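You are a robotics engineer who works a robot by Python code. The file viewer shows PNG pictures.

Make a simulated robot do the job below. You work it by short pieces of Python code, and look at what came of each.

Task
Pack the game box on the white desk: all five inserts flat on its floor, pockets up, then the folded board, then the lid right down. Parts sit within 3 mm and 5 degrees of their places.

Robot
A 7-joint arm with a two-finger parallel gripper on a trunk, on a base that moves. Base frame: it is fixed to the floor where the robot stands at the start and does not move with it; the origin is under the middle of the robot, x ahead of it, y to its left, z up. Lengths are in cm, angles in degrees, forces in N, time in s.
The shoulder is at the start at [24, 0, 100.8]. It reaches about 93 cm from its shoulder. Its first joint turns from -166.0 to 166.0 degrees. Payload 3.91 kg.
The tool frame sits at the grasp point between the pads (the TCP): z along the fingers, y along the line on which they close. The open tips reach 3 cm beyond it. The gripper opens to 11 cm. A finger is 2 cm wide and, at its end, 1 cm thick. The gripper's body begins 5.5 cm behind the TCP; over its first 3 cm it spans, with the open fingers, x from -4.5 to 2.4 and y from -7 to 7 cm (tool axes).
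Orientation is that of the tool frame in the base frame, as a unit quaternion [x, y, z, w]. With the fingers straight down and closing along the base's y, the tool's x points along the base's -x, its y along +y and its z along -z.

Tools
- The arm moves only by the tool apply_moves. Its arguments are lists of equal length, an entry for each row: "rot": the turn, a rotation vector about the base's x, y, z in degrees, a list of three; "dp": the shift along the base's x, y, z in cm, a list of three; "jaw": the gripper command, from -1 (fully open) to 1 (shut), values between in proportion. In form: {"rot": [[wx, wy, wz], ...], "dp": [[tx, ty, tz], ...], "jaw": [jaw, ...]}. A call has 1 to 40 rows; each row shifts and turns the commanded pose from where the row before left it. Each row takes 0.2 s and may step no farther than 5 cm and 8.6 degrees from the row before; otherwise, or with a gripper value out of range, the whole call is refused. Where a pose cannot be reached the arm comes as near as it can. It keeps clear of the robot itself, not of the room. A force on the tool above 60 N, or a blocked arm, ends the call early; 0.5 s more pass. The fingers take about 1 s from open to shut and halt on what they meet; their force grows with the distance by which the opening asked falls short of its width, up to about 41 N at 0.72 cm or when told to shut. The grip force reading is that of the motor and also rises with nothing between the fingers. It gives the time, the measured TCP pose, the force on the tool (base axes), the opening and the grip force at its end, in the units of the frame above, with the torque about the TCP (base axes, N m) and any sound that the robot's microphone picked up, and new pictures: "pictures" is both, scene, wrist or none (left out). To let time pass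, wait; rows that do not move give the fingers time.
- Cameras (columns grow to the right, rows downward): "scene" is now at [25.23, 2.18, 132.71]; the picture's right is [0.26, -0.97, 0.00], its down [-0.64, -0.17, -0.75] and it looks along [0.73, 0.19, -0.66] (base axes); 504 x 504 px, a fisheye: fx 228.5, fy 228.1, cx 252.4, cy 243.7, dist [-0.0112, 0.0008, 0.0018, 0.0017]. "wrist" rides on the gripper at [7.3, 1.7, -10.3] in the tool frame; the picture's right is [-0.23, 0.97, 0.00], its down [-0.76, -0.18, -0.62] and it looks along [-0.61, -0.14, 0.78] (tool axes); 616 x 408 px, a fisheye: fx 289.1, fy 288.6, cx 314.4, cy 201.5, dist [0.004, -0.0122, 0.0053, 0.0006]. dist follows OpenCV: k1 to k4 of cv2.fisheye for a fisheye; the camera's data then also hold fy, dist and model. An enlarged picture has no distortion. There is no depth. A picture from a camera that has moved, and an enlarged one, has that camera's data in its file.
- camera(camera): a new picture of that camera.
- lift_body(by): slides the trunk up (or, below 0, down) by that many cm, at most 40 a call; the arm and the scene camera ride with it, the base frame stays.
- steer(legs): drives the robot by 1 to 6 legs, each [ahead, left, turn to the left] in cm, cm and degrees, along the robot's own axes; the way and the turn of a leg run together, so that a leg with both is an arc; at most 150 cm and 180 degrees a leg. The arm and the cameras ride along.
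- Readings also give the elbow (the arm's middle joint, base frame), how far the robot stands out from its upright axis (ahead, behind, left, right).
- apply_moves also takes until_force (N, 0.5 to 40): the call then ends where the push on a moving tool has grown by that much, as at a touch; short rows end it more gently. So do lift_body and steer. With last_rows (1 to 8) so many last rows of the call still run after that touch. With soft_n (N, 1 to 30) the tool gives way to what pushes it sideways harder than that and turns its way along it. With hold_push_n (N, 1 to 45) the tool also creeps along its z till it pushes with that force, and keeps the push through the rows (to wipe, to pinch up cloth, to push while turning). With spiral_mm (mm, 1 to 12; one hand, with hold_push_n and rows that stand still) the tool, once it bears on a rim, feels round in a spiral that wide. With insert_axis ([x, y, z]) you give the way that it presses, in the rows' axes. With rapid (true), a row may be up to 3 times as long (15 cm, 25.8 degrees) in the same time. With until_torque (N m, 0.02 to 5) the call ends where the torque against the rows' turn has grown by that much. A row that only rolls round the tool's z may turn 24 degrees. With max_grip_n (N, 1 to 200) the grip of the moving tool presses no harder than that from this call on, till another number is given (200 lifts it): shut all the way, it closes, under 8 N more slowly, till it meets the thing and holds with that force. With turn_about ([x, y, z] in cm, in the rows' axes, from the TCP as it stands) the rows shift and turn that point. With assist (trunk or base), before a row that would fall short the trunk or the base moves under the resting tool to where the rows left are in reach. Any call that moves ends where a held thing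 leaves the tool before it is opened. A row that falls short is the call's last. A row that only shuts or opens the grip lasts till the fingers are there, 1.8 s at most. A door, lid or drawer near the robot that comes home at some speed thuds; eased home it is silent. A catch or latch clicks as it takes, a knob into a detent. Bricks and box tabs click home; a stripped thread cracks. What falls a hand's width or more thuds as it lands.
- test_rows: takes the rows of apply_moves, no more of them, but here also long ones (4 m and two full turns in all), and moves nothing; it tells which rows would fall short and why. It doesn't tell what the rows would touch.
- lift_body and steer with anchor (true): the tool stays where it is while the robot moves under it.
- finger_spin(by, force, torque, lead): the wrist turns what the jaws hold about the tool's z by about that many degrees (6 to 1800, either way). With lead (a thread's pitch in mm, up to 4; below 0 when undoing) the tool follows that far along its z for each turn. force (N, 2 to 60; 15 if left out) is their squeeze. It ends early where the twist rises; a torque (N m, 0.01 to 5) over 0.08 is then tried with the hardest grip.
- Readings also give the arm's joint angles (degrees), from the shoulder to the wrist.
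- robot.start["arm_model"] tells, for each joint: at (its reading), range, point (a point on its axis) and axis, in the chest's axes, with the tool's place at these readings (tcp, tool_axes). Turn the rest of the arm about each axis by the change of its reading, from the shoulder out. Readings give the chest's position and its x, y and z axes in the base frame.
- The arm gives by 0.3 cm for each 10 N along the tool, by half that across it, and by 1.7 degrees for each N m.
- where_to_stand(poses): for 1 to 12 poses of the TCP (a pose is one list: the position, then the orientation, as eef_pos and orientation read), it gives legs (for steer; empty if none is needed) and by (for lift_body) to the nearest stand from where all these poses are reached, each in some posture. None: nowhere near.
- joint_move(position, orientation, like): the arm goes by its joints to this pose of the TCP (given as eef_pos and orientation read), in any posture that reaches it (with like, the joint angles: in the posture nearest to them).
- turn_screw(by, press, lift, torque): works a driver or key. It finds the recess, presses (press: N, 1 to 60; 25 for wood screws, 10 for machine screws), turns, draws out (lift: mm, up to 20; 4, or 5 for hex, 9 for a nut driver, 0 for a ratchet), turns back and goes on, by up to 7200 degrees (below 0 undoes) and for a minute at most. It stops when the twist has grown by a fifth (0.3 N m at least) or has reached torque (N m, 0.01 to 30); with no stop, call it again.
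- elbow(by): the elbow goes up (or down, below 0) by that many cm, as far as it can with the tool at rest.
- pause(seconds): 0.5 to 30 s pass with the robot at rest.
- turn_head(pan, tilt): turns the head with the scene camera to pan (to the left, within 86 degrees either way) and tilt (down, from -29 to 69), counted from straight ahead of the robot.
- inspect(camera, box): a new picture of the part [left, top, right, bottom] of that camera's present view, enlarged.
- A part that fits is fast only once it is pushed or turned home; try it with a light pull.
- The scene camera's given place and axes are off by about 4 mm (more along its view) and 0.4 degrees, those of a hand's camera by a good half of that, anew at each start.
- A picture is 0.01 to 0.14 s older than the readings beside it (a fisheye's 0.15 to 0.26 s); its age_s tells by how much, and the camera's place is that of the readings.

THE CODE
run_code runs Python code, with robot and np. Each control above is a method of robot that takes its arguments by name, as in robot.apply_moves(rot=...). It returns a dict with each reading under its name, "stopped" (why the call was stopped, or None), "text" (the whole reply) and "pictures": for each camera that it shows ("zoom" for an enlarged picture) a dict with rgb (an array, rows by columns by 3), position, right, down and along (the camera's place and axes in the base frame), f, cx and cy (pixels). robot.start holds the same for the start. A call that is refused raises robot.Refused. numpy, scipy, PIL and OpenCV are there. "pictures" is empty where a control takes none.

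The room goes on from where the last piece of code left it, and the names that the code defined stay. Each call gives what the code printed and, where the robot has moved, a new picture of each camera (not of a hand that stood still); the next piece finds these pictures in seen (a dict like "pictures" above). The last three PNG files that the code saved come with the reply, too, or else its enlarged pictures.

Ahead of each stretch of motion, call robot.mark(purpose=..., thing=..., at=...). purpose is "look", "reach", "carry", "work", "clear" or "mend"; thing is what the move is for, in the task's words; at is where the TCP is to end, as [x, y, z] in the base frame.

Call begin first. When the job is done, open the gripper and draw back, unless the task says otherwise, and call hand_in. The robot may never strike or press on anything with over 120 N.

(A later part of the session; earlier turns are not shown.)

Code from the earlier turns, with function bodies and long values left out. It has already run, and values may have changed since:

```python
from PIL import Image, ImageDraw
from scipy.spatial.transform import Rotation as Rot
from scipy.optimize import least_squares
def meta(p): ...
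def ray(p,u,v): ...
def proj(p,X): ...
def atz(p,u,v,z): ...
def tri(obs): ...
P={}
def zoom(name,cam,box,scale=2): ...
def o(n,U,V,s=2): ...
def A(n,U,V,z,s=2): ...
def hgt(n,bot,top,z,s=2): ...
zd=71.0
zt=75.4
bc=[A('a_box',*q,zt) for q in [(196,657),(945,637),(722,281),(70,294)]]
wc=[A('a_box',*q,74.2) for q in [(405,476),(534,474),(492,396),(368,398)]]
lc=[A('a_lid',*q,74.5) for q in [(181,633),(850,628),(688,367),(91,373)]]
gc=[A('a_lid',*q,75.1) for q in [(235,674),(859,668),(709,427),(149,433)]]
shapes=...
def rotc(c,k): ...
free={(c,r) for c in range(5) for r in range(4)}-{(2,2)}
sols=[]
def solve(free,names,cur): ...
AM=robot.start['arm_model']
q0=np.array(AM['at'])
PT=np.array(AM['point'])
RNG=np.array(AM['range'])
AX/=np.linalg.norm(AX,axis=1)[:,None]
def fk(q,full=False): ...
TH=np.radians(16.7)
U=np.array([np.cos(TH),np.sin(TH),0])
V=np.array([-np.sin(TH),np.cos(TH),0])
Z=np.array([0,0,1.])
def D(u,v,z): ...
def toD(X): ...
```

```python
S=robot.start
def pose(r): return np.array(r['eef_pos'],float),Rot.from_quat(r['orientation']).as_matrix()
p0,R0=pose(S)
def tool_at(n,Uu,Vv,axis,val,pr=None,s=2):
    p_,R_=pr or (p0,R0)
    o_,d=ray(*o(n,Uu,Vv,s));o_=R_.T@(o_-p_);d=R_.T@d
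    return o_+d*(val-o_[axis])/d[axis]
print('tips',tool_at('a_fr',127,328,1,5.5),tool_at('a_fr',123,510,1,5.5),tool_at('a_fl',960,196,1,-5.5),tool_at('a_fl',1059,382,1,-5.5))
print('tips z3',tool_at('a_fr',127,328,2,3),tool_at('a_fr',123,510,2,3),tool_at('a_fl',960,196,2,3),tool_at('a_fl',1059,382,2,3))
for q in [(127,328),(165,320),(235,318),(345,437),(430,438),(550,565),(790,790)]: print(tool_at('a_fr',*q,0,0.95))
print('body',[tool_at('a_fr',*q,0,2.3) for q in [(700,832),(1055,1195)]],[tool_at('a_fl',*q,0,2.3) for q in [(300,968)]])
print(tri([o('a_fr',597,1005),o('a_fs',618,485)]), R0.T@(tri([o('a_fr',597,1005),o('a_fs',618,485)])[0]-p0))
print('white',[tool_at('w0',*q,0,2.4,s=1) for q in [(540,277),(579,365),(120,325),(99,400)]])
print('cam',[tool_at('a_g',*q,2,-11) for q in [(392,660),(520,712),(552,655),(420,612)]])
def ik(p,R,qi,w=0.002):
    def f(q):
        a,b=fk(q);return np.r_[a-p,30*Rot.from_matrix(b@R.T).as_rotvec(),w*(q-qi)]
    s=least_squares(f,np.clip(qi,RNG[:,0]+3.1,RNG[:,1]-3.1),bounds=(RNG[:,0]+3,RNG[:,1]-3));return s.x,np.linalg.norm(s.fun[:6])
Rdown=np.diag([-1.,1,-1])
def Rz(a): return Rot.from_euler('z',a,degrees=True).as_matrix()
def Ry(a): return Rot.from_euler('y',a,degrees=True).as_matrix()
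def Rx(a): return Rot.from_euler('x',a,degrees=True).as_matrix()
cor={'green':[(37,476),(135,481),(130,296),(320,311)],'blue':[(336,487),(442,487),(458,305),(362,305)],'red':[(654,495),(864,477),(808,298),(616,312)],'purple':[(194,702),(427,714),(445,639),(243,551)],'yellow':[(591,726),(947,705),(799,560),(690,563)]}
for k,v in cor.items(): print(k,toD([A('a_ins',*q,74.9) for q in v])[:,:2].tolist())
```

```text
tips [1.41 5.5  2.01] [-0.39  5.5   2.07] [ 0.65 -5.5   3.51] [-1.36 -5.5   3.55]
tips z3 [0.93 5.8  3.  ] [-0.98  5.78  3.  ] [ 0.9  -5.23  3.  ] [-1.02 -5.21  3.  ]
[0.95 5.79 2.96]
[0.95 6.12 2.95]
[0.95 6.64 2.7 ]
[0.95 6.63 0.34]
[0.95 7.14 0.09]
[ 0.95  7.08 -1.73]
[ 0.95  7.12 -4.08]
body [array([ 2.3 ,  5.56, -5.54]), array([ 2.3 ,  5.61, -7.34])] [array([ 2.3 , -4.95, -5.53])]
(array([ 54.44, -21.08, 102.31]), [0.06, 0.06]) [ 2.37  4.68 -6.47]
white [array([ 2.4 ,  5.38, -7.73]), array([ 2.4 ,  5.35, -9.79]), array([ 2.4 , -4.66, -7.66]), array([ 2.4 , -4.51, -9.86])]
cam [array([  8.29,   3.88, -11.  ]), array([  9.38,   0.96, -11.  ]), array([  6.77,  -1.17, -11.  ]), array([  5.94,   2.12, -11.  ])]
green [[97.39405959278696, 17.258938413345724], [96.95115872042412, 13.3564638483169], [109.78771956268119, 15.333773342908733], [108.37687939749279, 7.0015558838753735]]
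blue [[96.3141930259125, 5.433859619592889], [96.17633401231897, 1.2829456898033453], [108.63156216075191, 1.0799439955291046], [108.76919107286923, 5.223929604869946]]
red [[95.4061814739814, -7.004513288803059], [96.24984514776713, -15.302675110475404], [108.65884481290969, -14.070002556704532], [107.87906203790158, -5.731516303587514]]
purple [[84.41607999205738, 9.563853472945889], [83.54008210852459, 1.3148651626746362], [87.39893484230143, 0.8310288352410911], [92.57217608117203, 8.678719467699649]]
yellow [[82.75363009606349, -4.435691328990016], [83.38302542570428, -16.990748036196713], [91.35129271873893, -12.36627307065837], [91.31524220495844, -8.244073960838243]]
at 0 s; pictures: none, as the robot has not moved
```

```python
RD=Rz(16.7)
def Rv(psi): return RD@Rz(psi)@Rdown      # fingers down, yaw in desk frame
def Rh(head,pitch,side=1):
    # fingers point along desk heading, pitched down; closing line in the vertical plane; side=+1: camera to the hand's right
    return RD@Rz(head)@Ry(-(90-pitch))@Rz(90*side)@Rdown
def rows_from(p,R,poses):
    rot=[];dp=[]
    for a,b in poses:
        rot.append(np.degrees(Rot.from_matrix(b@R.T).as_rotvec()).tolist());dp.append((a-p).tolist());p,R=a,b
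    return rot,dp
def test_at(ub,vb,poses,dz=0,hd=0):
    Rb=RD@Rz(hd)
    ps=[(Rb.T@(a-D(ub,vb,dz)),Rb.T@b) for a,b in poses]
    rot,dp=rows_from(p0,R0,ps)
    return robot.test_rows(rot=rot,dp=dp,jaw=[0]*len(dp))['text']
print(toD(Rh(0,20).T))
for ub,vb in [(35,-20),(33,-23)]:
    print(ub,vb)
    print(test_at(ub,vb,[(D(100,-9,78),Rv(96)),(D(91,-31,75),Rv(90)),(D(87,-10,76),Rv(93)),(D(89,-25,84),Rv(0)),(D(91,-39.5,75),Rv(-90)),(D(95,-10,84),Rv(0)),(D(105,14,76),Rv(84)),(D(95,-10,84),Rv(0)),(D(91,-48,75),Rv(-90)),(D(90,-10,84),Rv(0)),(D(88,7,76),Rv(84))]))
    for side in(1,-1):
        print(test_at(ub,vb,[(D(101,-35,85),Rv(0)),(D(108,-42,85),Rh(0,40,side)),(D(114.5,-42,75),Rh(0,20,side)),(D(114.5,-42,82),Rh(0,12,side)),(D(86,-39.5,78),Rh(0,12,side)),(D(84,-39.5,79),Rh(0,45,side))]))
```

```text
[[-0.   -1.   -0.  ]
 [-0.34  0.   -0.94]
 [ 0.94  0.   -0.34]]
35 -20
every row is in reach
would fall short: row 5, 6 (row 5: the arm would meet the robot's body; short by 17.5 cm and 0.0 degrees; the last pose is in reach with the trunk moved by 10.0 cm; with assist the robot looks for a place from which the rows are in reach)
would fall short: row 5, 6 (row 5: the arm would meet the robot's body; short by 18.1 cm and 0.0 degrees; the last pose is in reach with the trunk moved by 10.0 cm; with assist the robot looks for a place from which the rows are in reach)
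33 -23
every row is in reach
would fall short: row 5, 6 (row 5: the arm would meet the robot's body; short by 14.5 cm and 0.0 degrees; the last pose is in reach with the trunk moved by 15.0 cm; with assist the robot looks for a place from which the rows are in reach)
would fall short: row 5, 6 (row 5: the arm would meet the robot's body; short by 15.6 cm and 0.0 degrees; the last pose is in reach with the trunk moved by 15.0 cm; with assist the robot looks for a place from which the rows are in reach)
at 0 s; pictures: scene, wrist
```

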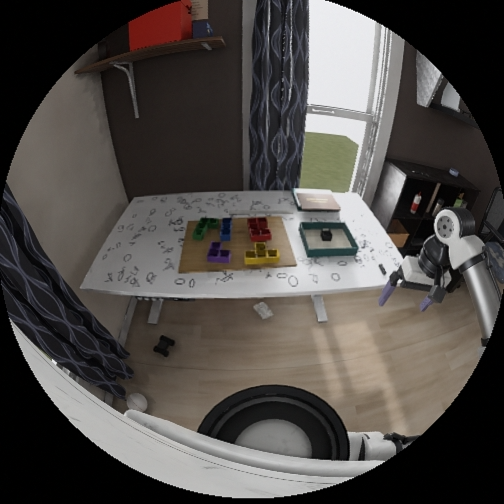

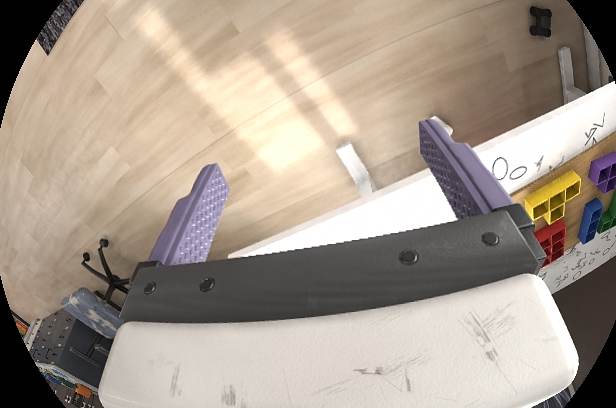

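```python
ins=[(D(100,-9,78),Rv(96)),(D(91,-31,75),Rv(90)),(D(87,-10,76),Rv(93)),(D(89,-25,84),Rv(0)),(D(91,-39.5,75),Rv(-90)),(D(95,-10,84),Rv(0)),(D(105,14,76),Rv(84)),(D(95,-10,84),Rv(0)),(D(91,-48,75),Rv(-90)),(D(90,-10,84),Rv(0)),(D(88,7,76),Rv(84))]
for ub,vb,dz in [(24,-20,0),(20,-20,0),(22,-14,0),(24,-10,0),(18,-25,0),(24,-20,10)]:
    print(ub,vb,dz)
    print(test_at(ub,vb,ins,dz))
    for side in(1,):
        print(test_at(ub,vb,[(D(101,-35,85),Rv(0)),(D(108,-42,85),Rh(0,40,side)),(D(114.5,-42,75),Rh(0,20,side)),(D(114.5,-42,82),Rh(0,12,side)),(D(86,-39.5,78),Rh(0,12,side)),(D(83,-39.5,79),Rh(0,35,side))],dz))
```

```text
24 -20 0
every row is in reach
would fall short: row 5 (row 5: the arm would meet the robot's body; short by 7.1 cm and 0.0 degrees; another posture of the arm reaches the last pose; with assist the robot looks for a place from which the rows are in reach)
20 -20 0
every row is in reach
would fall short: row 5 (row 5: the arm would meet the robot's body; short by 3.3 cm and 0.0 degrees; another posture of the arm reaches the last pose; with assist the robot looks for a place from which the rows are in reach)
22 -14 0
every row is in reach
would fall short: row 5 (row 5: the arm would meet the robot's body; short by 6.0 cm and 0.0 degrees; another posture of the arm reaches the last pose; with assist the robot looks for a place from which the rows are in reach)
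24 -10 0
every row is in reach
would fall short: row 5, 6 (row 5: the arm would meet the robot's body; short by 7.2 cm and 0.0 degrees; another posture of the arm reaches the last pose; with assist the robot looks for a place from which the rows are in reach)
18 -25 0
would fall short: row 7 (row 7: the arm is stretched; short by 2.3 cm and 7.0 degrees; another posture of the arm reaches the last pose; with assist the robot looks for a place from which the rows are in reach)
every row is in reach
24 -20 10
every row is in reach
would fall short: row 5 (row 5: the arm would meet the robot's body; short by 9.5 cm and 0.0 degrees; another posture of the arm reaches the last pose; with assist the robot looks for a place from which the rows are in reach)
at 0 s; pictures: scene, wrist
```

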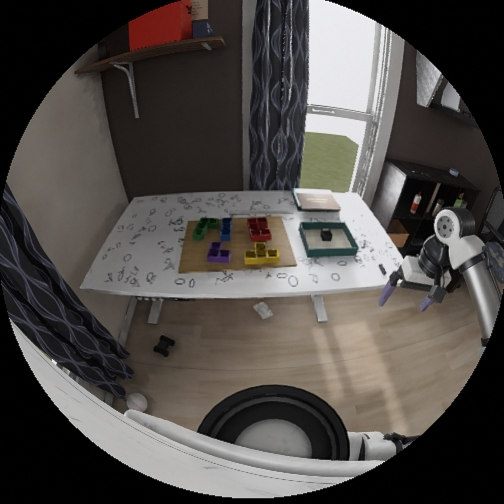

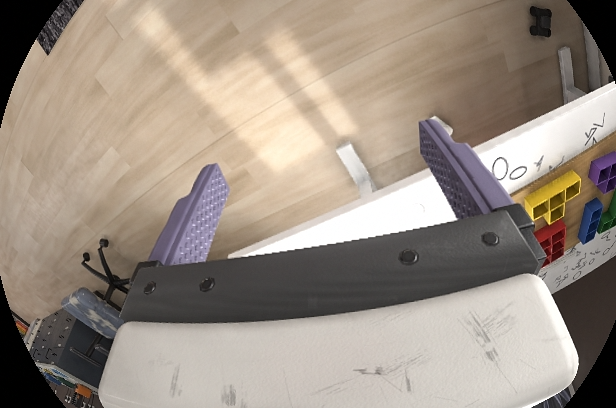

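```python
for us,vs,hd in [(52,-28,-16.7),(48,-25,-16.7),(55,-32,-16.7),(52,-28,0),(50,-25,-25)]:
    b=toD(D(us,vs,0)-RD@Rz(hd)@np.array([24,0,0]));ub,vb=b[:2]
    print(us,vs,hd,D(ub,vb,0))
    print(test_at(ub,vb,ins,0,hd))
    for side in(1,):
        print(test_at(ub,vb,[(D(101,-35,85),Rv(0)),(D(108,-42,85),Rh(0,40,side)),(D(114.5,-42,75),Rh(0,20,side)),(D(114.5,-42,82),Rh(0,12,side)),(D(86,-39.5,78),Rh(0,12,side)),(D(83,-39.5,79),Rh(0,35,side))],0,hd))
```

```text
52 -28 -16.7 [ 33.85 -11.88   0.  ]
every row is in reach
would fall short: row 5, 6 (row 5: joint 4 at its end (1 is at the shoulder); short by 2.9 cm and 0.0 degrees; the last pose is in reach with the trunk moved by 15.0 cm; with assist the robot looks for a place from which the rows are in reach)
48 -25 -16.7 [ 29.16 -10.15   0.  ]
every row is in reach
would fall short: row 6 (row 6: joint 4 at its end (1 is at the shoulder); short by 2.0 cm and 14.0 degrees; the last pose is in reach with the trunk moved by 5.0 cm; with assist the robot looks for a place from which the rows are in reach)
55 -32 -16.7 [ 37.88 -14.85   0.  ]
every row is in reach
would fall short: row 5, 6 (row 5: joint 4 at its end (1 is at the shoulder); short by 8.7 cm and 0.0 degrees; the last pose is in reach with the trunk moved by 15.0 cm; with assist the robot looks for a place from which the rows are in reach)
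52 -28 0 [ 34.87 -18.77   0.  ]
every row is in reach
would fall short: row 5, 6 (row 5: the arm would meet the robot's body; short by 5.9 cm and 0.0 degrees; the last pose is in reach with the trunk moved by 15.0 cm; with assist the robot looks for a place from which the rows are in reach)
50 -25 -25 [31.33 -6.11  0.  ]
every row is in reach
would fall short: row 6 (row 6: joint 4 at its end (1 is at the shoulder); short by 2.7 cm and 19.0 degrees; the last pose is in reach with the trunk moved by 10.0 cm; with assist the robot looks for a place from which the rows are in reach)
at 0 s; pictures: scene, wrist
```

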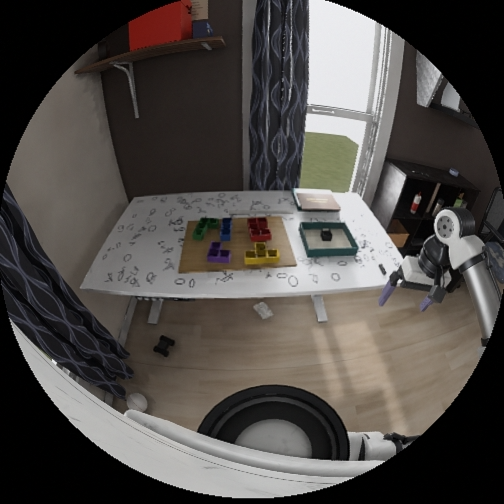

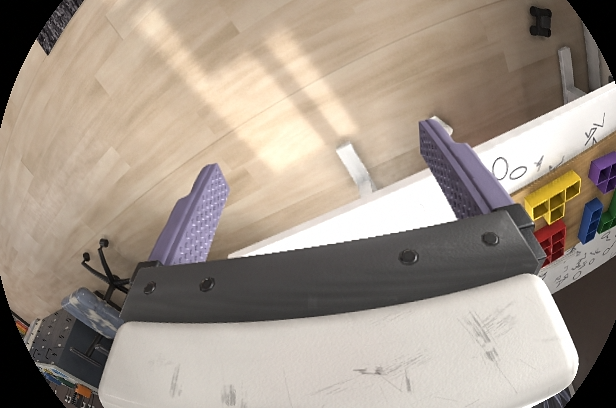

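```python
for us,vs,hd in [(46,-20,-16.7),(44,-22,-16.7),(47,-15,-16.7),(45,-18,-16.7)]:
    b=toD(D(us,vs,0)-RD@Rz(hd)@np.array([24,0,0]));ub,vb=b[:2]
    print(us,vs,hd,D(ub,vb,0))
    print(test_at(ub,vb,ins,0,hd))
    for side in(1,-1):
        print(test_at(ub,vb,[(D(101,-35,85),Rv(0)),(D(108,-42,85),Rh(0,40,side)),(D(114.5,-42,75),Rh(0,20,side)),(D(114.5,-42,82),Rh(0,12,side)),(D(86,-39.5,78),Rh(0,12,side)),(D(83,-39.5,79),Rh(0,35,side))],0,hd))
```

```text
46 -20 -16.7 [25.81 -5.94  0.  ]
every row is in reach
every row is in reach
every row is in reach
44 -22 -16.7 [24.47 -8.43  0.  ]
every row is in reach
every row is in reach
every row is in reach
47 -15 -16.7 [25.33 -0.86  0.  ]
every row is in reach
every row is in reach
every row is in reach
45 -18 -16.7 [24.27 -4.31  0.  ]
every row is in reach
every row is in reach
every row is in reach
at 0 s; pictures: scene, wrist
```

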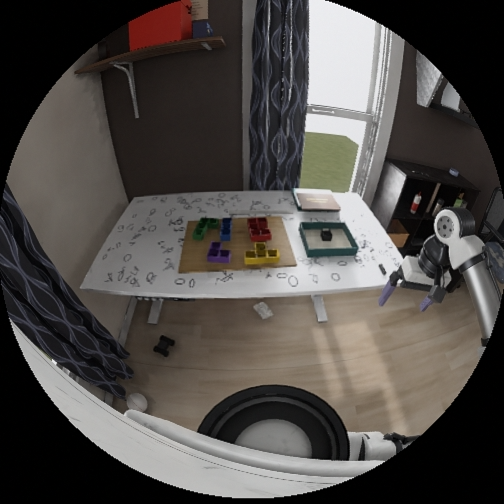

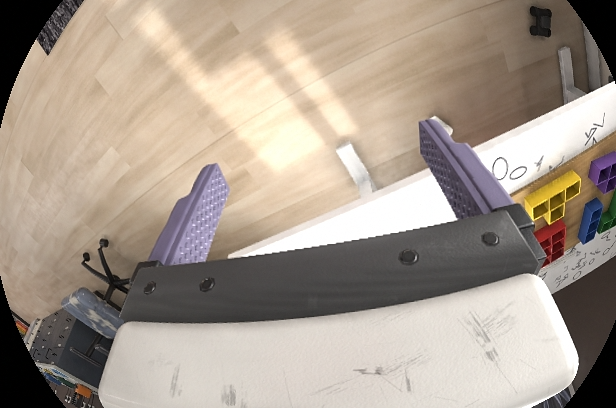

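```python
robot.mark(purpose='reach',thing='red insert',at=[82.8,-30.8,95.8])
last=robot.steer(legs=[[26,-5,0]])
print(last['text'])
P['s1']=last['pictures']['scene'];print(meta(P['s1']))
```

```text
t: 2.1
eef_pos: [82.46, -30.77, 95.9]
orientation: [0.0, 1.0, 0.0, -0.001]
ft_force: [-0.3, -1.0, -0.8]
torque: [0.05, -0.01, -0.02]
width: 11.0
grasp_force: 0.0
joint angles: [94.5, 92.5, -67.3, 115.3, 102.5, -109.2, 23.5]
elbow: [50.23, -40.99, 103.68]
trunk travel left (down, up): [-52.3, 15.9]
robot x, y, heading: [25.69, -5.09, 0.0]
stands out: [61.5, 34.0, 34.0, 42.5]
chest position: [39.7, -5.12, 100.86]
chest axes: [[1.0, 0.0, -0.0002], [0.0, 1.0, 0.0002], [0.0002, -0.0002, 1.0]]
head pan, tilt: [14.8, 41.2]
{'position': [50.95, -2.86, 132.7], 'right': [0.2554, -0.9668, -0.0003], 'down': [-0.6368, -0.168, -0.7525], 'along': [0.7275, 0.1924, -0.6586], 'f': 228.5, 'cx': 252.4, 'cy': 243.7, 'fy': 228.1, 'dist': [-0.0112, 0.0008, 0.0018, 0.0017], 'model': 'fisheye', 'age_s': 0.198}
at 2 s; pictures: scene, wrist
```

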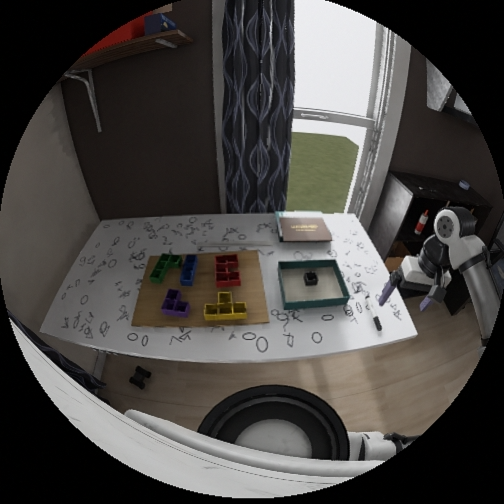

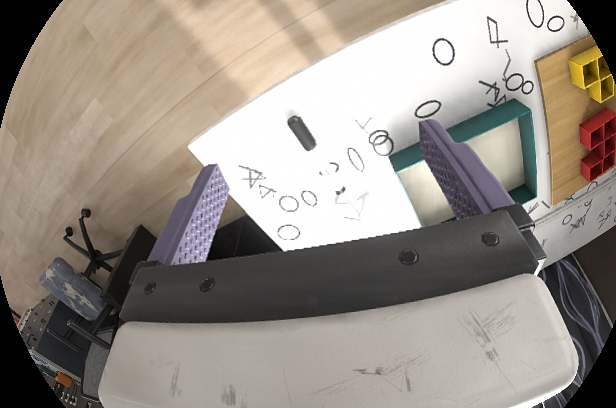

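```python
POSE={k:(p0,R0) for k in ['w0','a_w','a_fr','a_fl']}
CAM={k:('wrist' if k in POSE else 'scene') for k in P}
def snap(name,cam,box=None,scale=0):
    if box is None:
        r=robot.camera(camera=cam);P[name]=r['pictures'][cam]
        if scale:
            im=Image.fromarray(P[name]['rgb']);im.resize((im.width*scale,im.height*scale),Image.BICUBIC).save(name+'.png')
    else: zoom(name,cam,box,scale)
    CAM[name]=cam;POSE[name]=pose(last);return P[name]
snap('b_g','scene',[146,242,202,298]);snap('b_p','scene',[152,280,198,326]);snap('b_y','scene',[200,281,250,331]);snap('b_w','wrist',[390,20,610,240]);snap('w1','wrist')
snap('b_r','scene',[205,248,251,294],2);snap('b_box','scene',[274,246,352,324],2);snap('b_lid','scene',[272,197,336,261],2);
```

```text
at 2 s; pictures: b_r.png, b_box.png, b_lid.png
```

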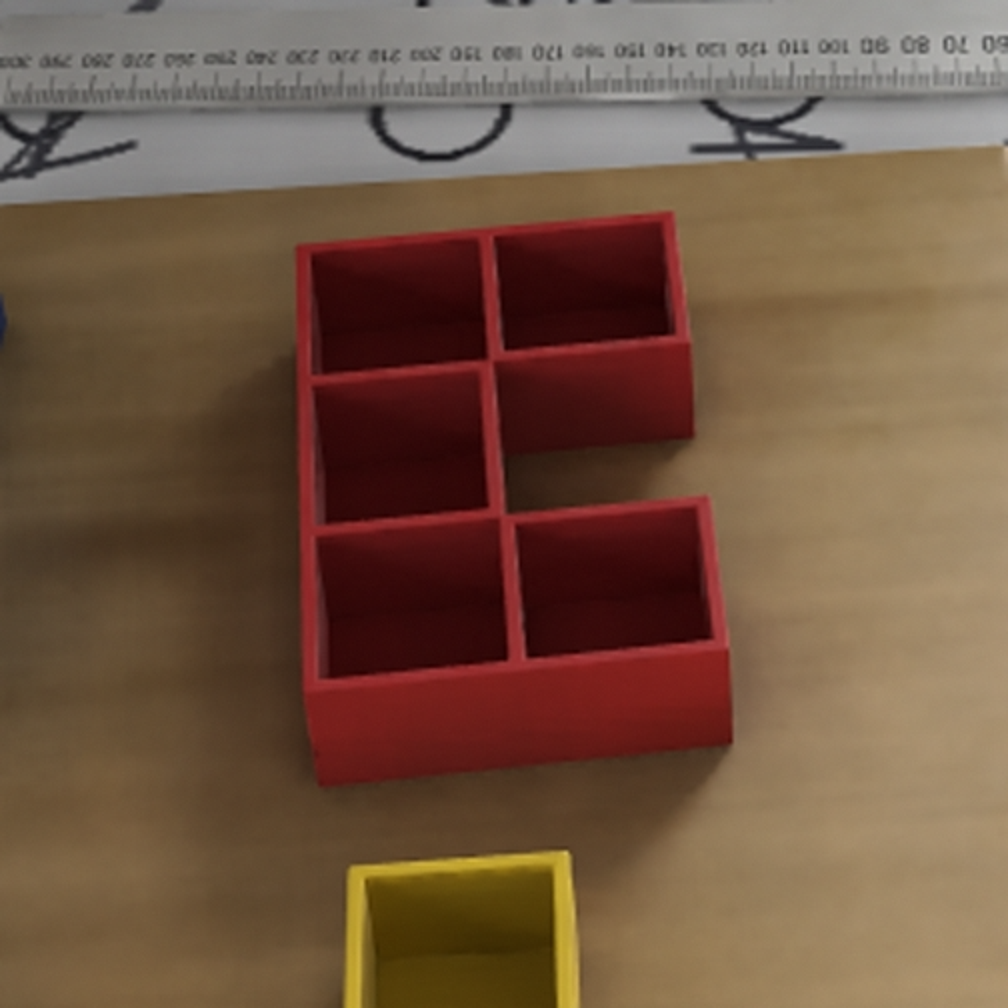

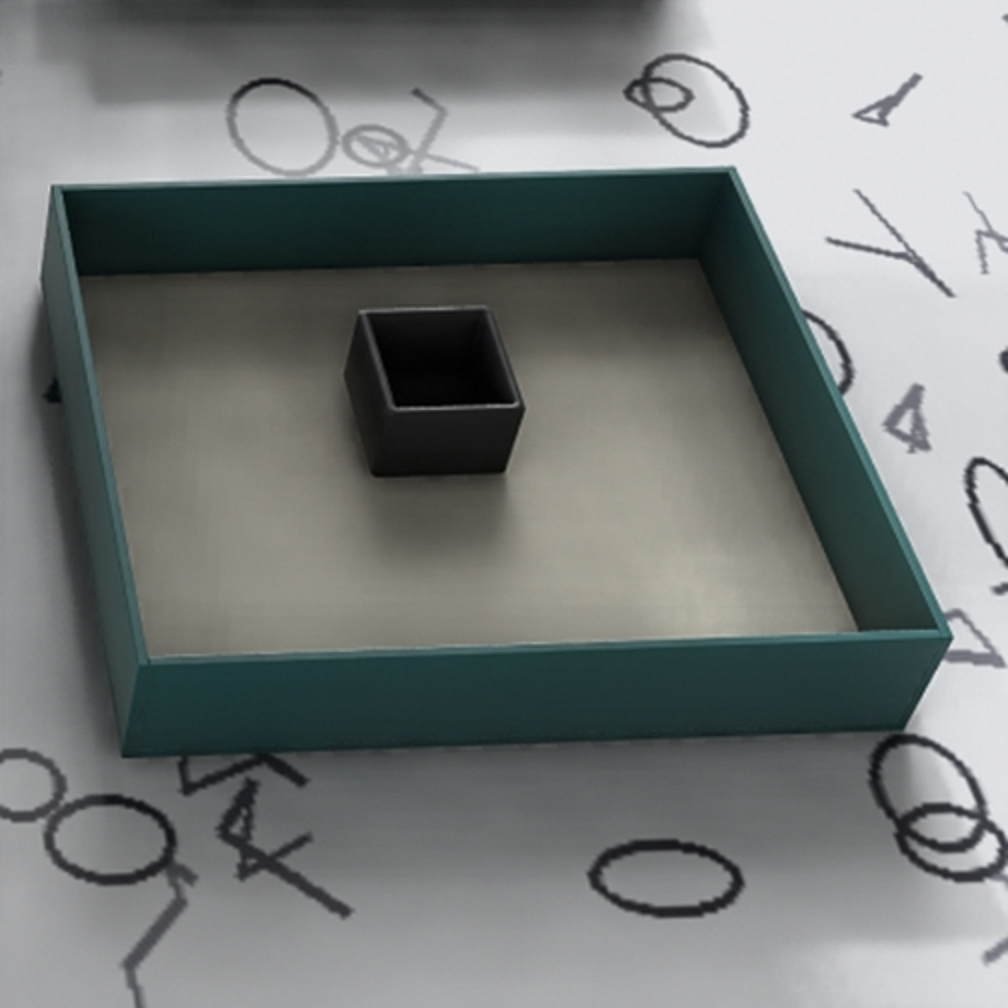

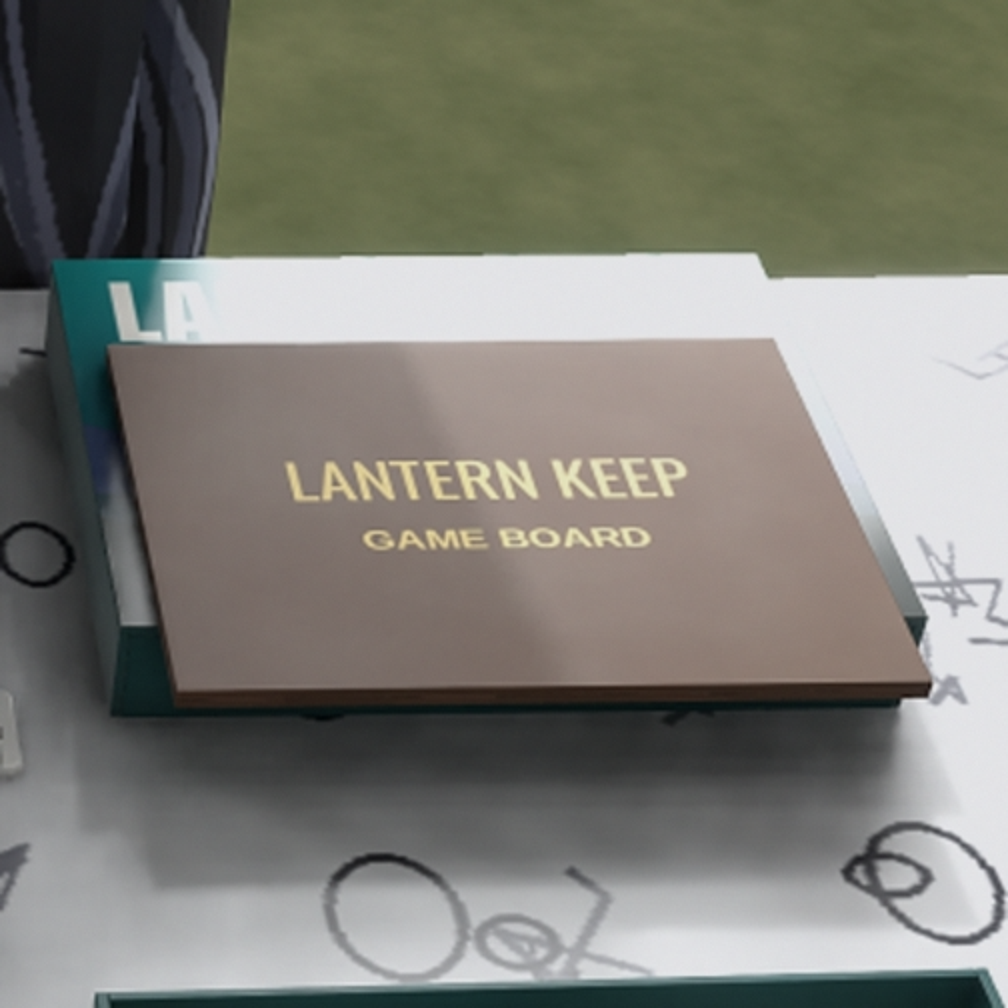

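```python
from scipy.spatial.transform import Slerp
from scipy.ndimage import gaussian_filter1d, map_coordinates, gaussian_filter
cmd=list(pose(last));cmdw=11.0
def J(w): return float(np.clip(1-2*w/11,-1,1))
def plan(wps,v=4.0,wmax=8.0,blend=0.0,start=None):
    st=start or cmd
    ps=np.array([st[0]]+[a for a,b in wps]);Rs=Rot.from_matrix([st[1]]+[b for a,b in wps])
    ang=np.degrees((Rs[1:]*Rs[:-1].inv()).magnitude())
    T=np.r_[0,np.cumsum(np.maximum(np.maximum(np.linalg.norm(np.diff(ps,axis=0),axis=1)/v,ang/wmax),1e-3))]
    N=801;tt=np.linspace(0,T[-1],N)
    pp=np.stack([np.interp(tt,T,ps[:,i]) for i in range(3)],1);qq=Slerp(T,Rs)(tt).as_quat()
    for i in range(1,N):
        if qq[i]@qq[i-1]<0: qq[i]*=-1
    if blend:
        X=np.c_[pp,qq];E=np.r_[2*X[0]-X[:0:-1],X,2*X[-1]-X[-2::-1]]
        X=gaussian_filter1d(E,blend/T[-1]*N,axis=0)[N-1:2*N-1];pp,qq=X[:,:3],X[:,3:]
    n=max(2,int(np.ceil(T[-1]+1.2)))
    while True:
        wgt=np.minimum(1,np.minimum(np.arange(n)+1,np.arange(n)[::-1]+1)/2.5)
        if wgt.max()/wgt.sum()*T[-1]<=1.0:break
        n+=1
    s=np.cumsum(wgt)/wgt.sum()*T[-1]
    out=[(np.array([np.interp(x,tt,pp[:,i]) for i in range(3)]),Rot.from_quat([np.interp(x,tt,qq[:,i]) for i in range(4)]).as_matrix()) for x in s]
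    out[-1]=(ps[-1],Rs[-1].as_matrix());return out
def show(r):
    p,R=pose(r)
    print('t',r['t'],'stop',r['stopped'],'| uvz',toD(p),'err',toD(p-cmd[0]),'rerr',toD(np.degrees(Rot.from_matrix(R@cmd[1].T).as_rotvec())),'F',toD(r['ft_force']),'T',toD(r['torque']),'w',r['width'],'gf',r['grasp_force'],'q',r['joint angles'],'elb',toD(r['elbow']),'chest',r['chest position'])
    for k in r:
        if k not in S and k!='pictures': print('   ',k,r[k])
def run(poses,w=None,**kw):
    global last,cmd,cmdw
    n=len(poses)
    if w is None: ws=[cmdw]*n
    elif np.isscalar(w): ws=[w]*n
    else: ws=list(w)
    assert n<=40,n
    rot,dp=rows_from(cmd[0],cmd[1],poses)
    last=robot.apply_moves(rot=rot,dp=dp,jaw=[J(x) for x in ws],**kw)
    cmd=[poses[-1][0].copy(),poses[-1][1].copy()];cmdw=ws[-1]
    show(last)
    if last['stopped'] or any(k in kw for k in('hold_push_n','soft_n')):
        print(last['text']);cmd=list(pose(last))
    return last
def go(wps,w=None,v=4.0,blend=0.0,wmax=8.0,**kw): return run(plan(wps,v,wmax,blend),w,**kw)
def grip(w,n=1,**kw): return run([tuple(cmd)]*n,w,**kw)
rc=toD([A('b_r',*q,74.9) for q in [(304,690),(728,648),(674,211),(296,245)]]);print(rc)
print(toD([A('b_box',*q,75.4) for q in [(138,664),(953,636),(735,166),(51,184)]]))
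g=toD(A('b_r',399,374,74.9));print(g)
robot.mark(purpose='reach',thing='red insert',at=D(g[0],g[1],75.9).tolist())
go([(D(g[0],g[1],85),Rv(96))],w=2.4)
snap('w2','wrist');
```

```text
[[ 95.18  -6.93  74.9 ]
 [ 95.96 -15.19  74.9 ]
 [108.44 -13.93  74.9 ]
 [107.64  -5.64  74.9 ]]
[[ 86.17 -28.56  75.4 ]
 [ 86.31 -50.21  75.4 ]
 [103.77 -50.05  75.4 ]
 [103.7  -28.38  75.4 ]]
[103.64  -8.18  74.9 ]
t 5.7 stop None | uvz [103.65  -8.2   84.89] err [ 0.01 -0.02 -0.11] rerr [ 0.09  0.07 -0.02] F [-0.14 -0.48 -0.6 ] T [0.01 0.04 0.02] w 2.43 gf 0.1 q [14.0, 95.0, -89.0, 82.8, 94.9, -91.7, -43.8] elb [ 78.72 -34.45 104.05] chest [39.75, -5.13, 100.91]
    joints allow a turn about the tool's z of [220.0, -120.0]
at 6 s; pictures: scene, wrist
```

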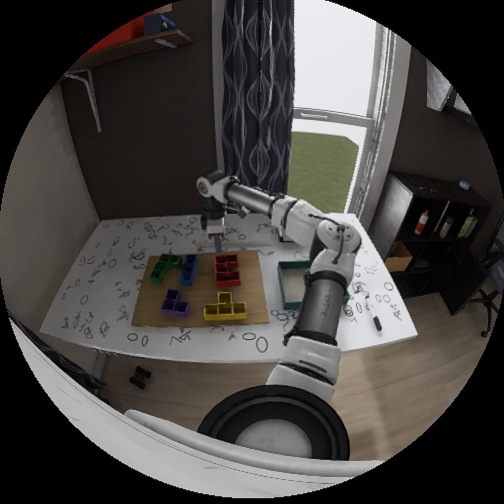

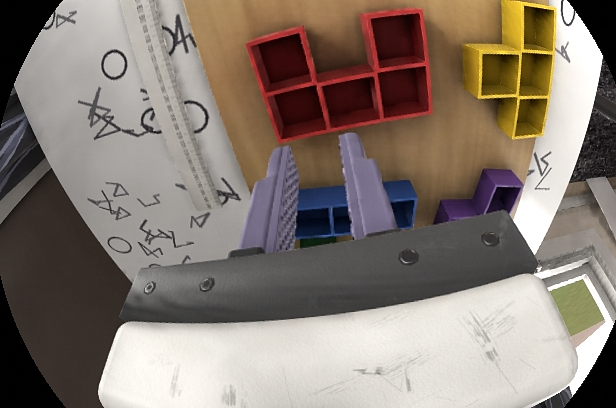

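```python
snap('c_r','wrist',[240,0,440,200],2);snap('c_y','wrist',[420,0,590,170],2);snap('c_s','scene',[195,225,265,295],2)
print(meta(P['c_r']),meta(P['w2']),last['orientation'])
```

```text
{'position': [102.81, 14.63, 95.12], 'right': [-0.9862, -0.1656, 0.0001], 'down': [-0.1293, 0.7707, 0.624], 'along': [-0.1034, 0.6153, -0.7815], 'f': 676.6, 'cx': 222.8, 'cy': 619.5, 'age_s': 0.179} {'position': [102.81, 14.63, 95.12], 'right': [-0.9862, -0.1656, 0.0001], 'down': [-0.1293, 0.7707, 0.624], 'along': [-0.1034, 0.6153, -0.7815], 'f': 289.1, 'cx': 314.4, 'cy': 201.5, 'fy': 288.6, 'dist': [0.004, -0.0122, 0.0053, 0.0006], 'model': 'fisheye', 'age_s': 0.179} [0.832, -0.554, -0.001, 0.0]
at 6 s; pictures: c_r.png, c_y.png, c_s.png
```

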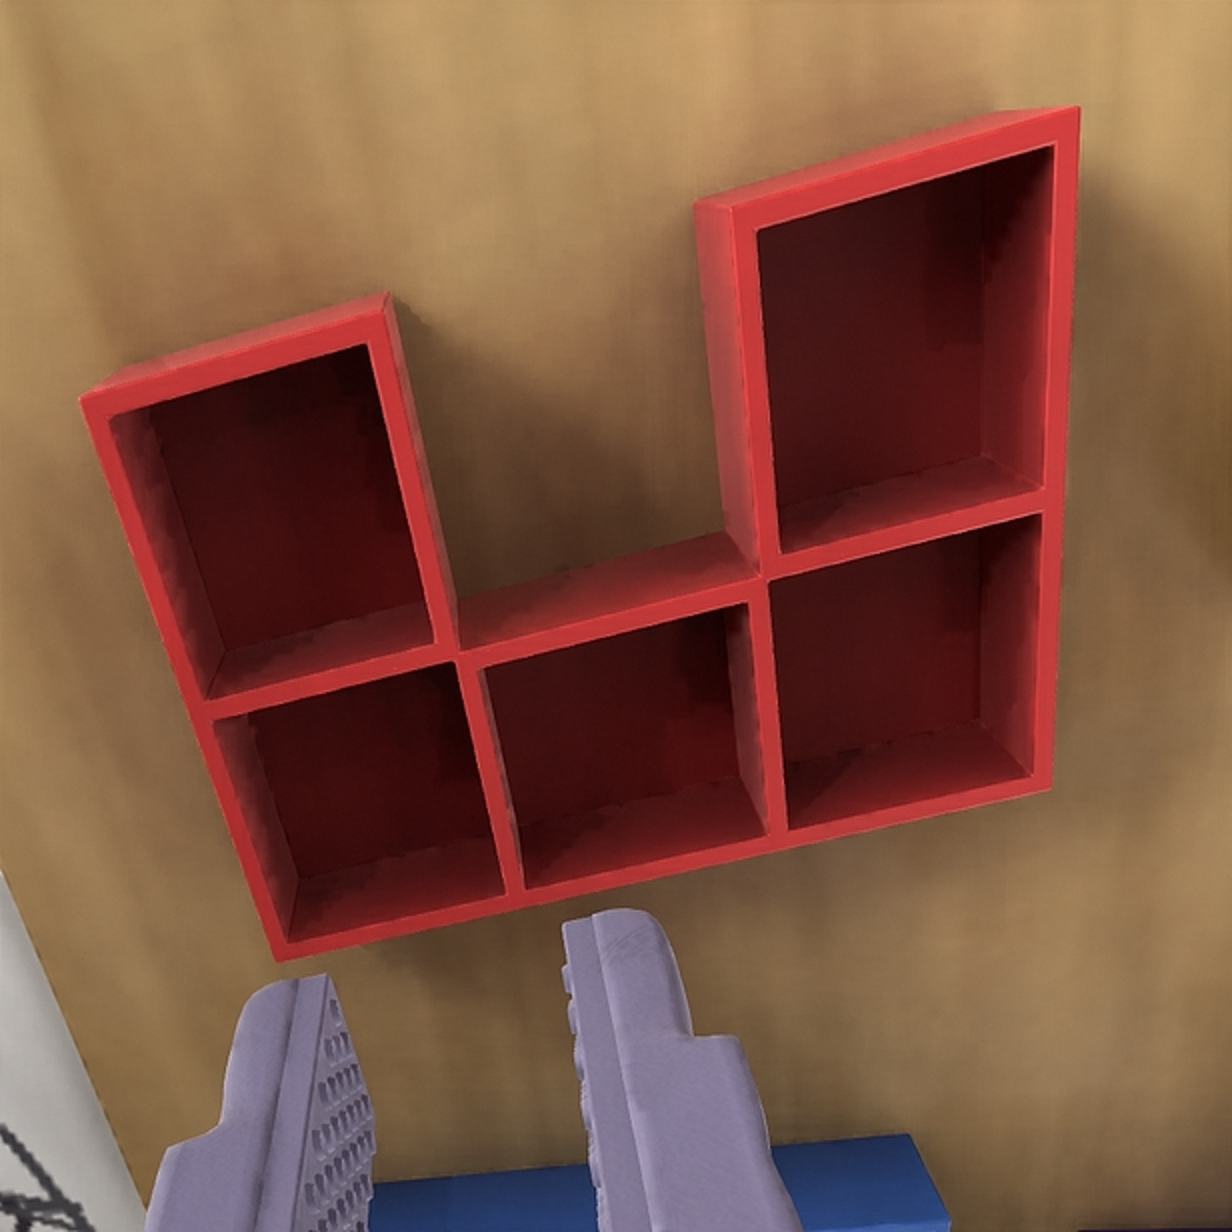

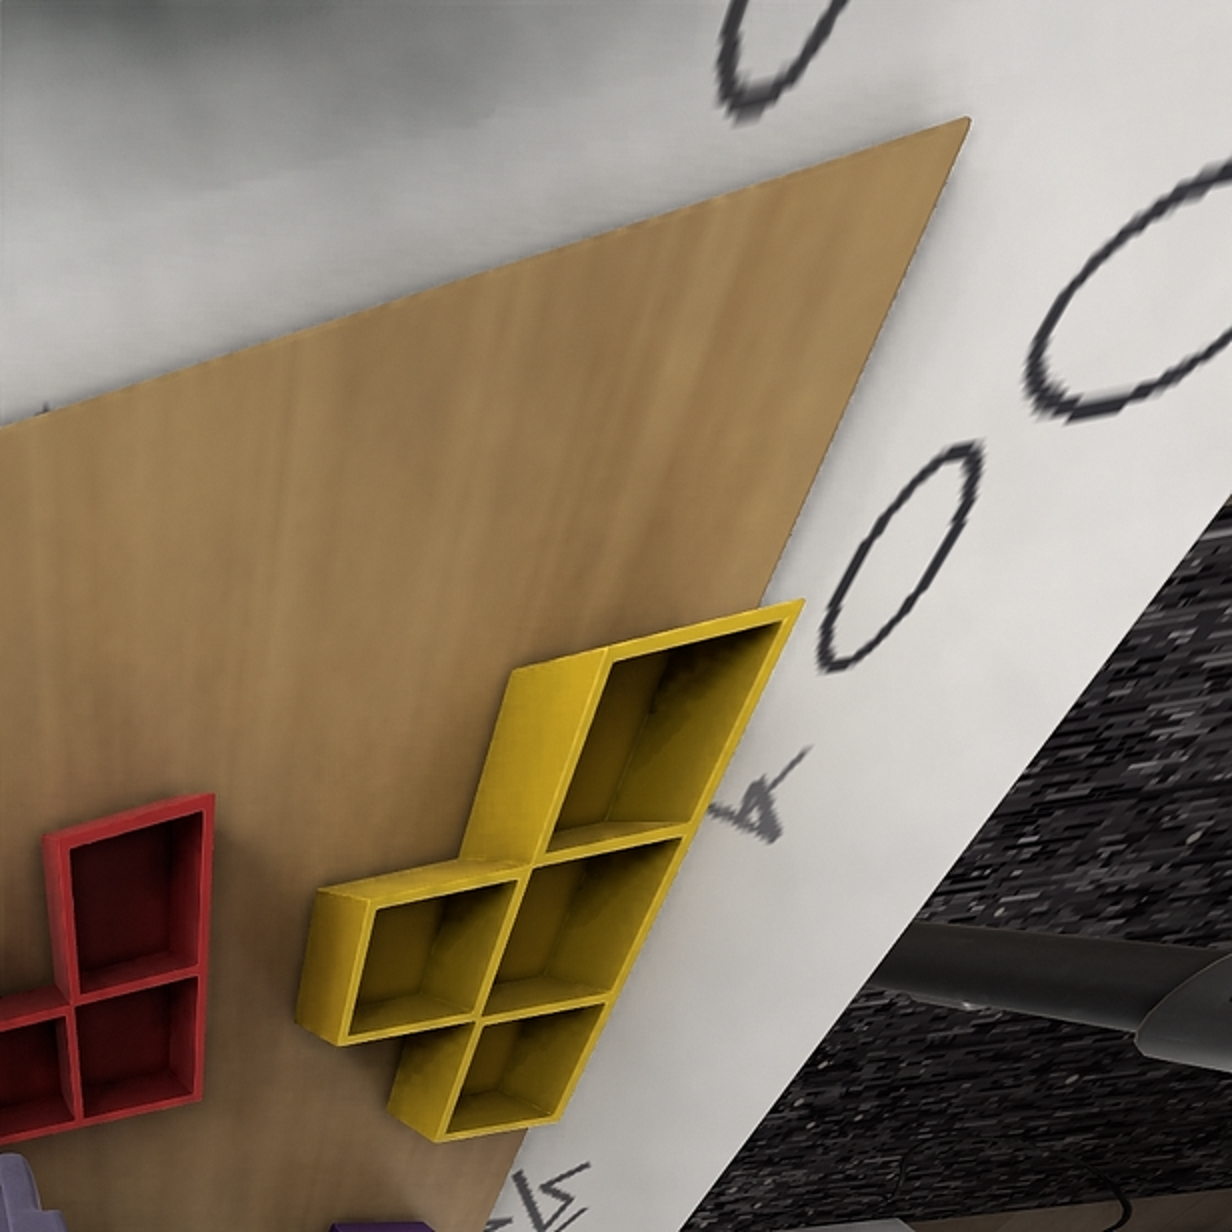

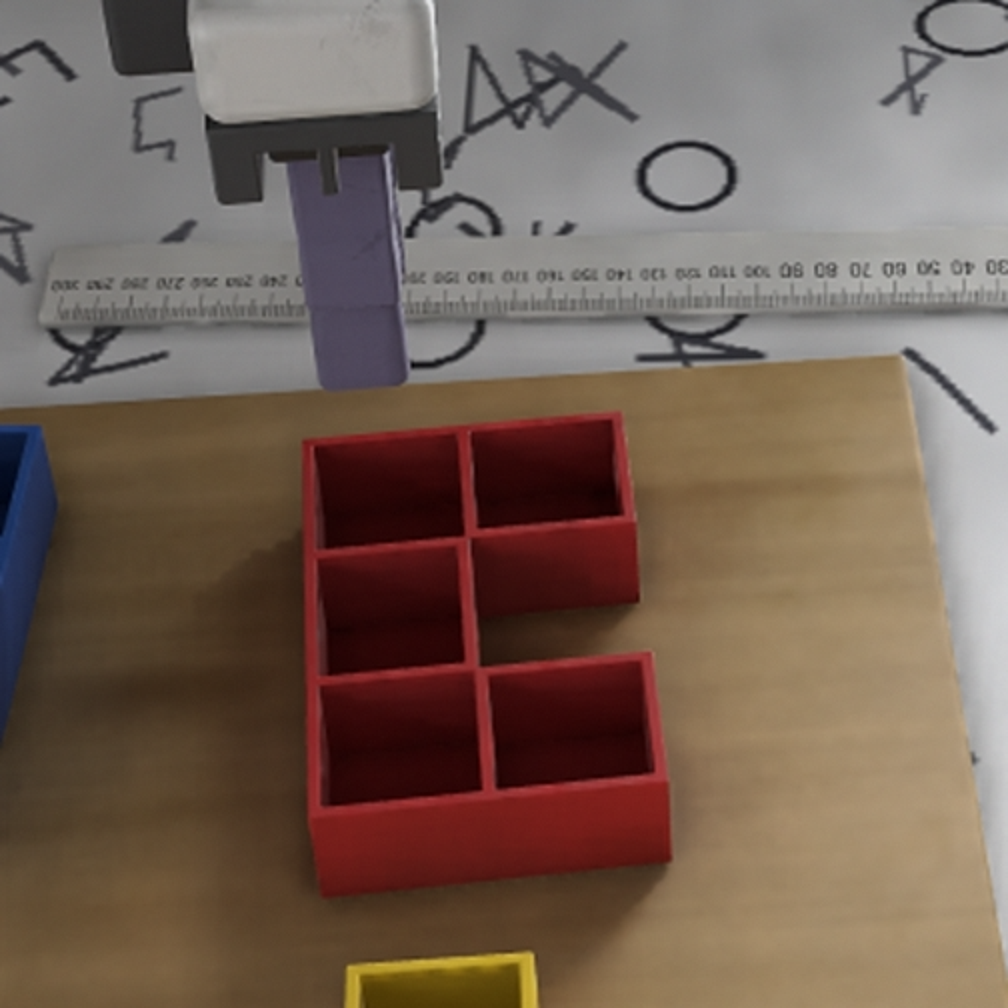

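```python
CAL={'scene':np.zeros(6),'wrist':np.zeros(6)}
def cp(n,cal=None,dx=None):
    p=dict(P[n]);c=(cal or CAL)[CAM[n]]
    M=np.c_[p['right'],p['down'],p['along']];u_,_,vt=np.linalg.svd(M);M=u_@vt
    p['position']=np.array(p['position'])+M@c[:3]
    M=M@Rot.from_rotvec(np.radians(c[3:])).as_matrix()
    if dx is not None:
        p['position']=p['position']+dx[:3];M=Rot.from_rotvec(np.radians(dx[3:])).as_matrix()@M
    p['right'],p['down'],p['along']=M.T;return p
OBS=[]
def add(n,**k):
    for a,b in k.items(): OBS.append((n,a,(b[0]+.5)/2-.5,(b[1]+.5)/2-.5))
add('c_r',r_fl=(275,962),r_nl=(1051,789),r_nr=(1081,105),r_fr=(79,400),r_n2=(729,205),r_f2=(383,309),r_f2B=(388,290))
add('b_r',r_nl=(304,690),r_nr=(728,648),r_fr=(674,211),r_fl=(296,245),r_n2=(709,495),r_f2=(691,341),r_f2B=(695,436),r_nlB=(319,786),r_nrB=(732,742))
add('c_r',r_n2B=(694,204))
add('a_ins',r_nl=(654,495),r_nr=(864,477),r_fr=(808,298),r_fl=(616,312),y_fl=(586,649),y_nl=(591,726),y_nr=(947,705),y_fr=(930,630),y_sl=(690,563),y_sr=(799,560),y_nlB=(594,786),y_nrB=(941,765),b_nl=(336,487),b_fr=(458,305),b_fl=(362,305))
add('a_w',y_fl=(665,507),y_nl=(679,424),y_nr=(240,585),y_fr=(250,648),y_sl=(504,630),y_sr=(378,671),y_nlB=(596,379),y_nrB=(184,537),b_nl=(948,577),b_fr=(722,803),b_fl=(839,774),r_nl=(528,686),r_fl=(524,842))
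add('c_y',y_nr=(805,599),y_nl=(558,1122),y_fl=(438,1143),y_fr=(607,647),y_sl=(338,1046),y_sr=(370,898),y_frB=(512,671),y_srB=(318,890),y_slB=(296,1020),y_flB=(388,1107))
add('b_r',y_sl=(349,867),y_sr=(570,850));add('c_s',b_fr=(41,426))
TOBS=[('a_fr',(0.95,5.5,3),127,328),('a_fr',(-0.95,5.5,3),123,510),('a_fl',(0.95,-5.5,3),960,196),('a_fl',(-0.95,-5.5,3),1059,382),('c_r',(0.95,1.215,3),562,925),('c_r',(0.95,-1.215,3),328,974)]
def BA():
    global CAL,PTS,ZS
    names=sorted({a.rstrip('B') for n,a,_,_ in OBS});groups=sorted({(n.split('_')[0],CAM[n]) for n,_,_,_ in OBS})
    def zi(a): return (0 if a[0]!='x' else 2)+(a[-1]=='B')
    z0=np.array([74.9,71.9,75.4,71.0]);x0=[]
    for nm in names:
        n,a,u,v=[q for q in OBS if q[1].rstrip('B')==nm][0];x0+=list(atz(P[n],u,v,z0[zi(a)])[:2])
    x0=np.r_[np.zeros(12),z0,np.zeros(6*len(groups)),x0]
    def f(x,pr=False):
        cal={'scene':x[:6],'wrist':x[6:12]};zs=x[12:16];dx=x[16:16+6*len(groups)].reshape(-1,6);X=x[16+6*len(groups):].reshape(-1,2)
        r=[x[:3]/.4,x[3:6]/.4,x[6:9]/.25,x[9:12]/.25,(zs-z0)/2]
        for g_,d in zip(groups,dx): r.append(d/(np.r_[.15,.15,.06,.05,.05,.05] if g_[0]=='a' or g_[1]=='scene' else np.r_[.04,.04,.04,.05,.05,.05]))
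        cs={n:cp(n,cal,dx[groups.index((n.split('_')[0],CAM[n]))]) for n in {q[0] for q in OBS}}
        for n,a,u,v in OBS:
            e=proj(cs[n],np.r_[X[names.index(a.rstrip('B'))],zs[zi(a)]])[0]-[u,v];r.append(e/.6)
            if pr and np.abs(e).max()>1: print(n,a,e)
        for n,T,u,v in TOBS:
            e=proj(cp(n,cal),POSE[n][0]+POSE[n][1]@np.array(T))[0]-[u/2-.25,v/2-.25];r.append(e/3)
            if pr:print(n,T,e)
        return np.concatenate(r)
    s=least_squares(f,x0,loss='soft_l1');x=s.x;f(x,True)
    sd=np.sqrt(np.diag(np.linalg.inv(s.jac.T@s.jac)))
    CAL={'scene':x[:6],'wrist':x[6:12]};ZS=x[12:16];print(CAL,ZS,'sd',sd[:16]);print(dict(zip(groups,x[16:16+6*len(groups)].reshape(-1,6))))
    PTS={nm:toD(np.r_[q,0])[:2] for nm,q in zip(names,x[16+6*len(groups):].reshape(-1,2))};print(PTS)
BA()
print(np.linalg.norm(PTS['r_nl']-PTS['r_fl']),np.linalg.norm(PTS['r_nl']-PTS['r_nr']),np.linalg.norm(PTS['r_n2']-PTS['r_nr']),np.linalg.norm(PTS['r_n2']-PTS['r_f2']),np.linalg.norm(PTS['y_nl']-PTS['y_nr']))
def AD(n,Uu,Vv,z,s=2): return toD(atz(cp(n),(Uu+.5)/s-.5,(Vv+.5)/s-.5,z))
e1=PTS['r_nr']-PTS['r_nl'];e1/=np.linalg.norm(e1);e2=np.array([-e1[1],e1[0]])
for q in [(1051,789),(1081,105),(79,400),(275,962),(1032,775),(1042,512),(770,581),(789,830),(767,834),(748,600),(480,668),(525,890),(506,894),(455,660),(212,720),(286,944),(1044,487),(1056,140),(755,230),(781,555),(434,642),(369,343),(105,418),(208,700)]:
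    d=AD('c_r',*q,ZS[0])[:2]-AD('c_r',1051,789,ZS[0])[:2];print(q,round(d@e1,2),round(d@e2,2))
```

```text
c_r r_n2 [0.28 1.22]
c_r r_n2B [-0.08 -1.47]
a_ins y_fr [-1.28 -0.85]
a_ins y_sl [0.44 1.34]
a_ins b_fr [-1.2  -0.09]
a_w y_fr [-1.25  1.48]
a_w y_nlB [-1.82 -0.12]
a_w b_fr [-1.24 -0.33]
c_y y_flB [0.17 2.12]
a_fr (0.95, 5.5, 3) [-1.48  1.62]
a_fr (-0.95, 5.5, 3) [-0.31  0.76]
a_fl (0.95, -5.5, 3) [0.54 1.81]
a_fl (-0.95, -5.5, 3) [-0.62  0.84]
c_r (0.95, 1.215, 3) [-0.98 -5.5 ]
c_r (0.95, -1.215, 3) [ 4.64 -5.77]
{'scene': array([ 0.04,  0.43,  0.27, -0.11, -0.15, -0.41]), 'wrist': array([-0.31, -0.03,  0.  , -0.1 ,  0.07,  0.19])} [74.59 71.65 75.4  71.  ] sd [0.22 0.21 0.24 0.13 0.15 0.14 0.04 0.05 0.07 0.13 0.1  0.12 0.1  0.11
 2.   2.  ]
{('a', 'scene'): array([-0.01, -0.08, -0.02, -0.02,  0.01,  0.  ]), ('a', 'wrist'): array([-0.05,  0.03,  0.  , -0.01, -0.01,  0.02]), ('b', 'scene'): array([ 0.02,  0.03,  0.01,  0.01, -0.01, -0.  ]), ('c', 'scene'): array([-0.01,  0.04,  0.  ,  0.01, -0.  ,  0.  ]), ('c', 'wrist'): array([ 0.  , -0.  ,  0.  , -0.02,  0.01, -0.02])}
{'b_fl': array([107.85,   5.35]), 'b_fr': array([107.73,   1.37]), 'b_nl': array([95.43,  5.53]), 'r_f2': array([103.91, -14.2 ]), 'r_fl': array([107.07,  -5.53]), 'r_fr': array([107.95, -13.74]), 'r_n2': array([ 99.59, -14.67]), 'r_nl': array([94.68, -6.89]), 'r_nr': array([ 95.54, -15.1 ]), 'y_fl': array([86.05, -4.2 ]), 'y_fr': array([ 86.88, -16.61]), 'y_nl': array([82.11, -4.42]), 'y_nr': array([ 82.9 , -16.88]), 'y_sl': array([90.52, -8.13]), 'y_sr': array([ 90.79, -12.19])}
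12.466104753912289 8.25945141487665 4.070594463305189 4.345338300713668 12.47675562356395
(1051, 789) 0.0 0.0
(1081, 105) 8.27 0.0
(79, 400) 8.21 12.5
(275, 962) -0.04 12.48
(1032, 775) 0.29 0.29
(1042, 512) 3.98 0.28
(770, 581) 3.96 3.95
(789, 830) 0.27 3.97
(767, 834) 0.29 4.31
(748, 600) 3.78 4.28
(480, 668) 3.76 8.15
(525, 890) 0.25 8.18
(506, 894) 0.25 8.49
(455, 660) 3.95 8.48
(212, 720) 3.95 12.18
(286, 944) 0.23 12.21
(1044, 487) 4.29 0.27
(1056, 140) 8.01 0.27
(755, 230) 7.97 3.8
(781, 555) 4.26 3.78
(434, 642) 4.26 8.72
(369, 343) 7.94 8.67
(105, 418) 7.94 12.24
(208, 700) 4.24 12.14
at 6 s; pictures: none, as the robot has not moved
```

```python
g=PTS['r_nl']+2.04*e1+8.34*e2;print(g,np.degrees(np.arctan2(e2[1],e2[0])))
robot.mark(purpose='reach',thing='red insert',at=D(g[0],g[1],75.6).tolist())
go([(D(g[0],g[1],79),Rv(96.1)),(D(g[0],g[1],75.7),Rv(96.1))],v=2.5,blend=.4)
grip(0)
snap('d_r','wrist',[130,0,500,300],2);
```

```text
[103.18  -8.04] 5.996178490963205
t 7.4 stop None | uvz [103.13  -8.16  75.59] err [-0.05 -0.12 -0.11] rerr [-0.01 -0.16 -0.21] F [ 0.19 -0.06 -0.2 ] T [ 0.01 -0.    0.03] w 2.43 gf 0.0 q [14.3, 88.6, -95.2, 84.1, 89.1, -84.6, -42.7] elb [ 78.87 -34.56  99.37] chest [39.83, -4.97, 100.63]
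    joints allow a turn about the tool's z of [210.0, -120.0]
t 8.2 stop None | uvz [103.13  -8.16  75.57] err [-0.05 -0.12 -0.13] rerr [-0.09 -0.07 -0.21] F [-0.19  0.06 -0.8 ] T [ 0.    0.01 -0.05] w 0.19 gf 40.8 q [14.3, 88.6, -95.2, 84.1, 89.1, -84.7, -42.7] elb [ 78.87 -34.56  99.37] chest [39.83, -4.97, 100.63]
    mean force [-0.33, -0.07, 0.08]
    joints allow a turn about the tool's z of [210.0, -120.0]
at 8 s; pictures: scene, wrist, d_r.png
```

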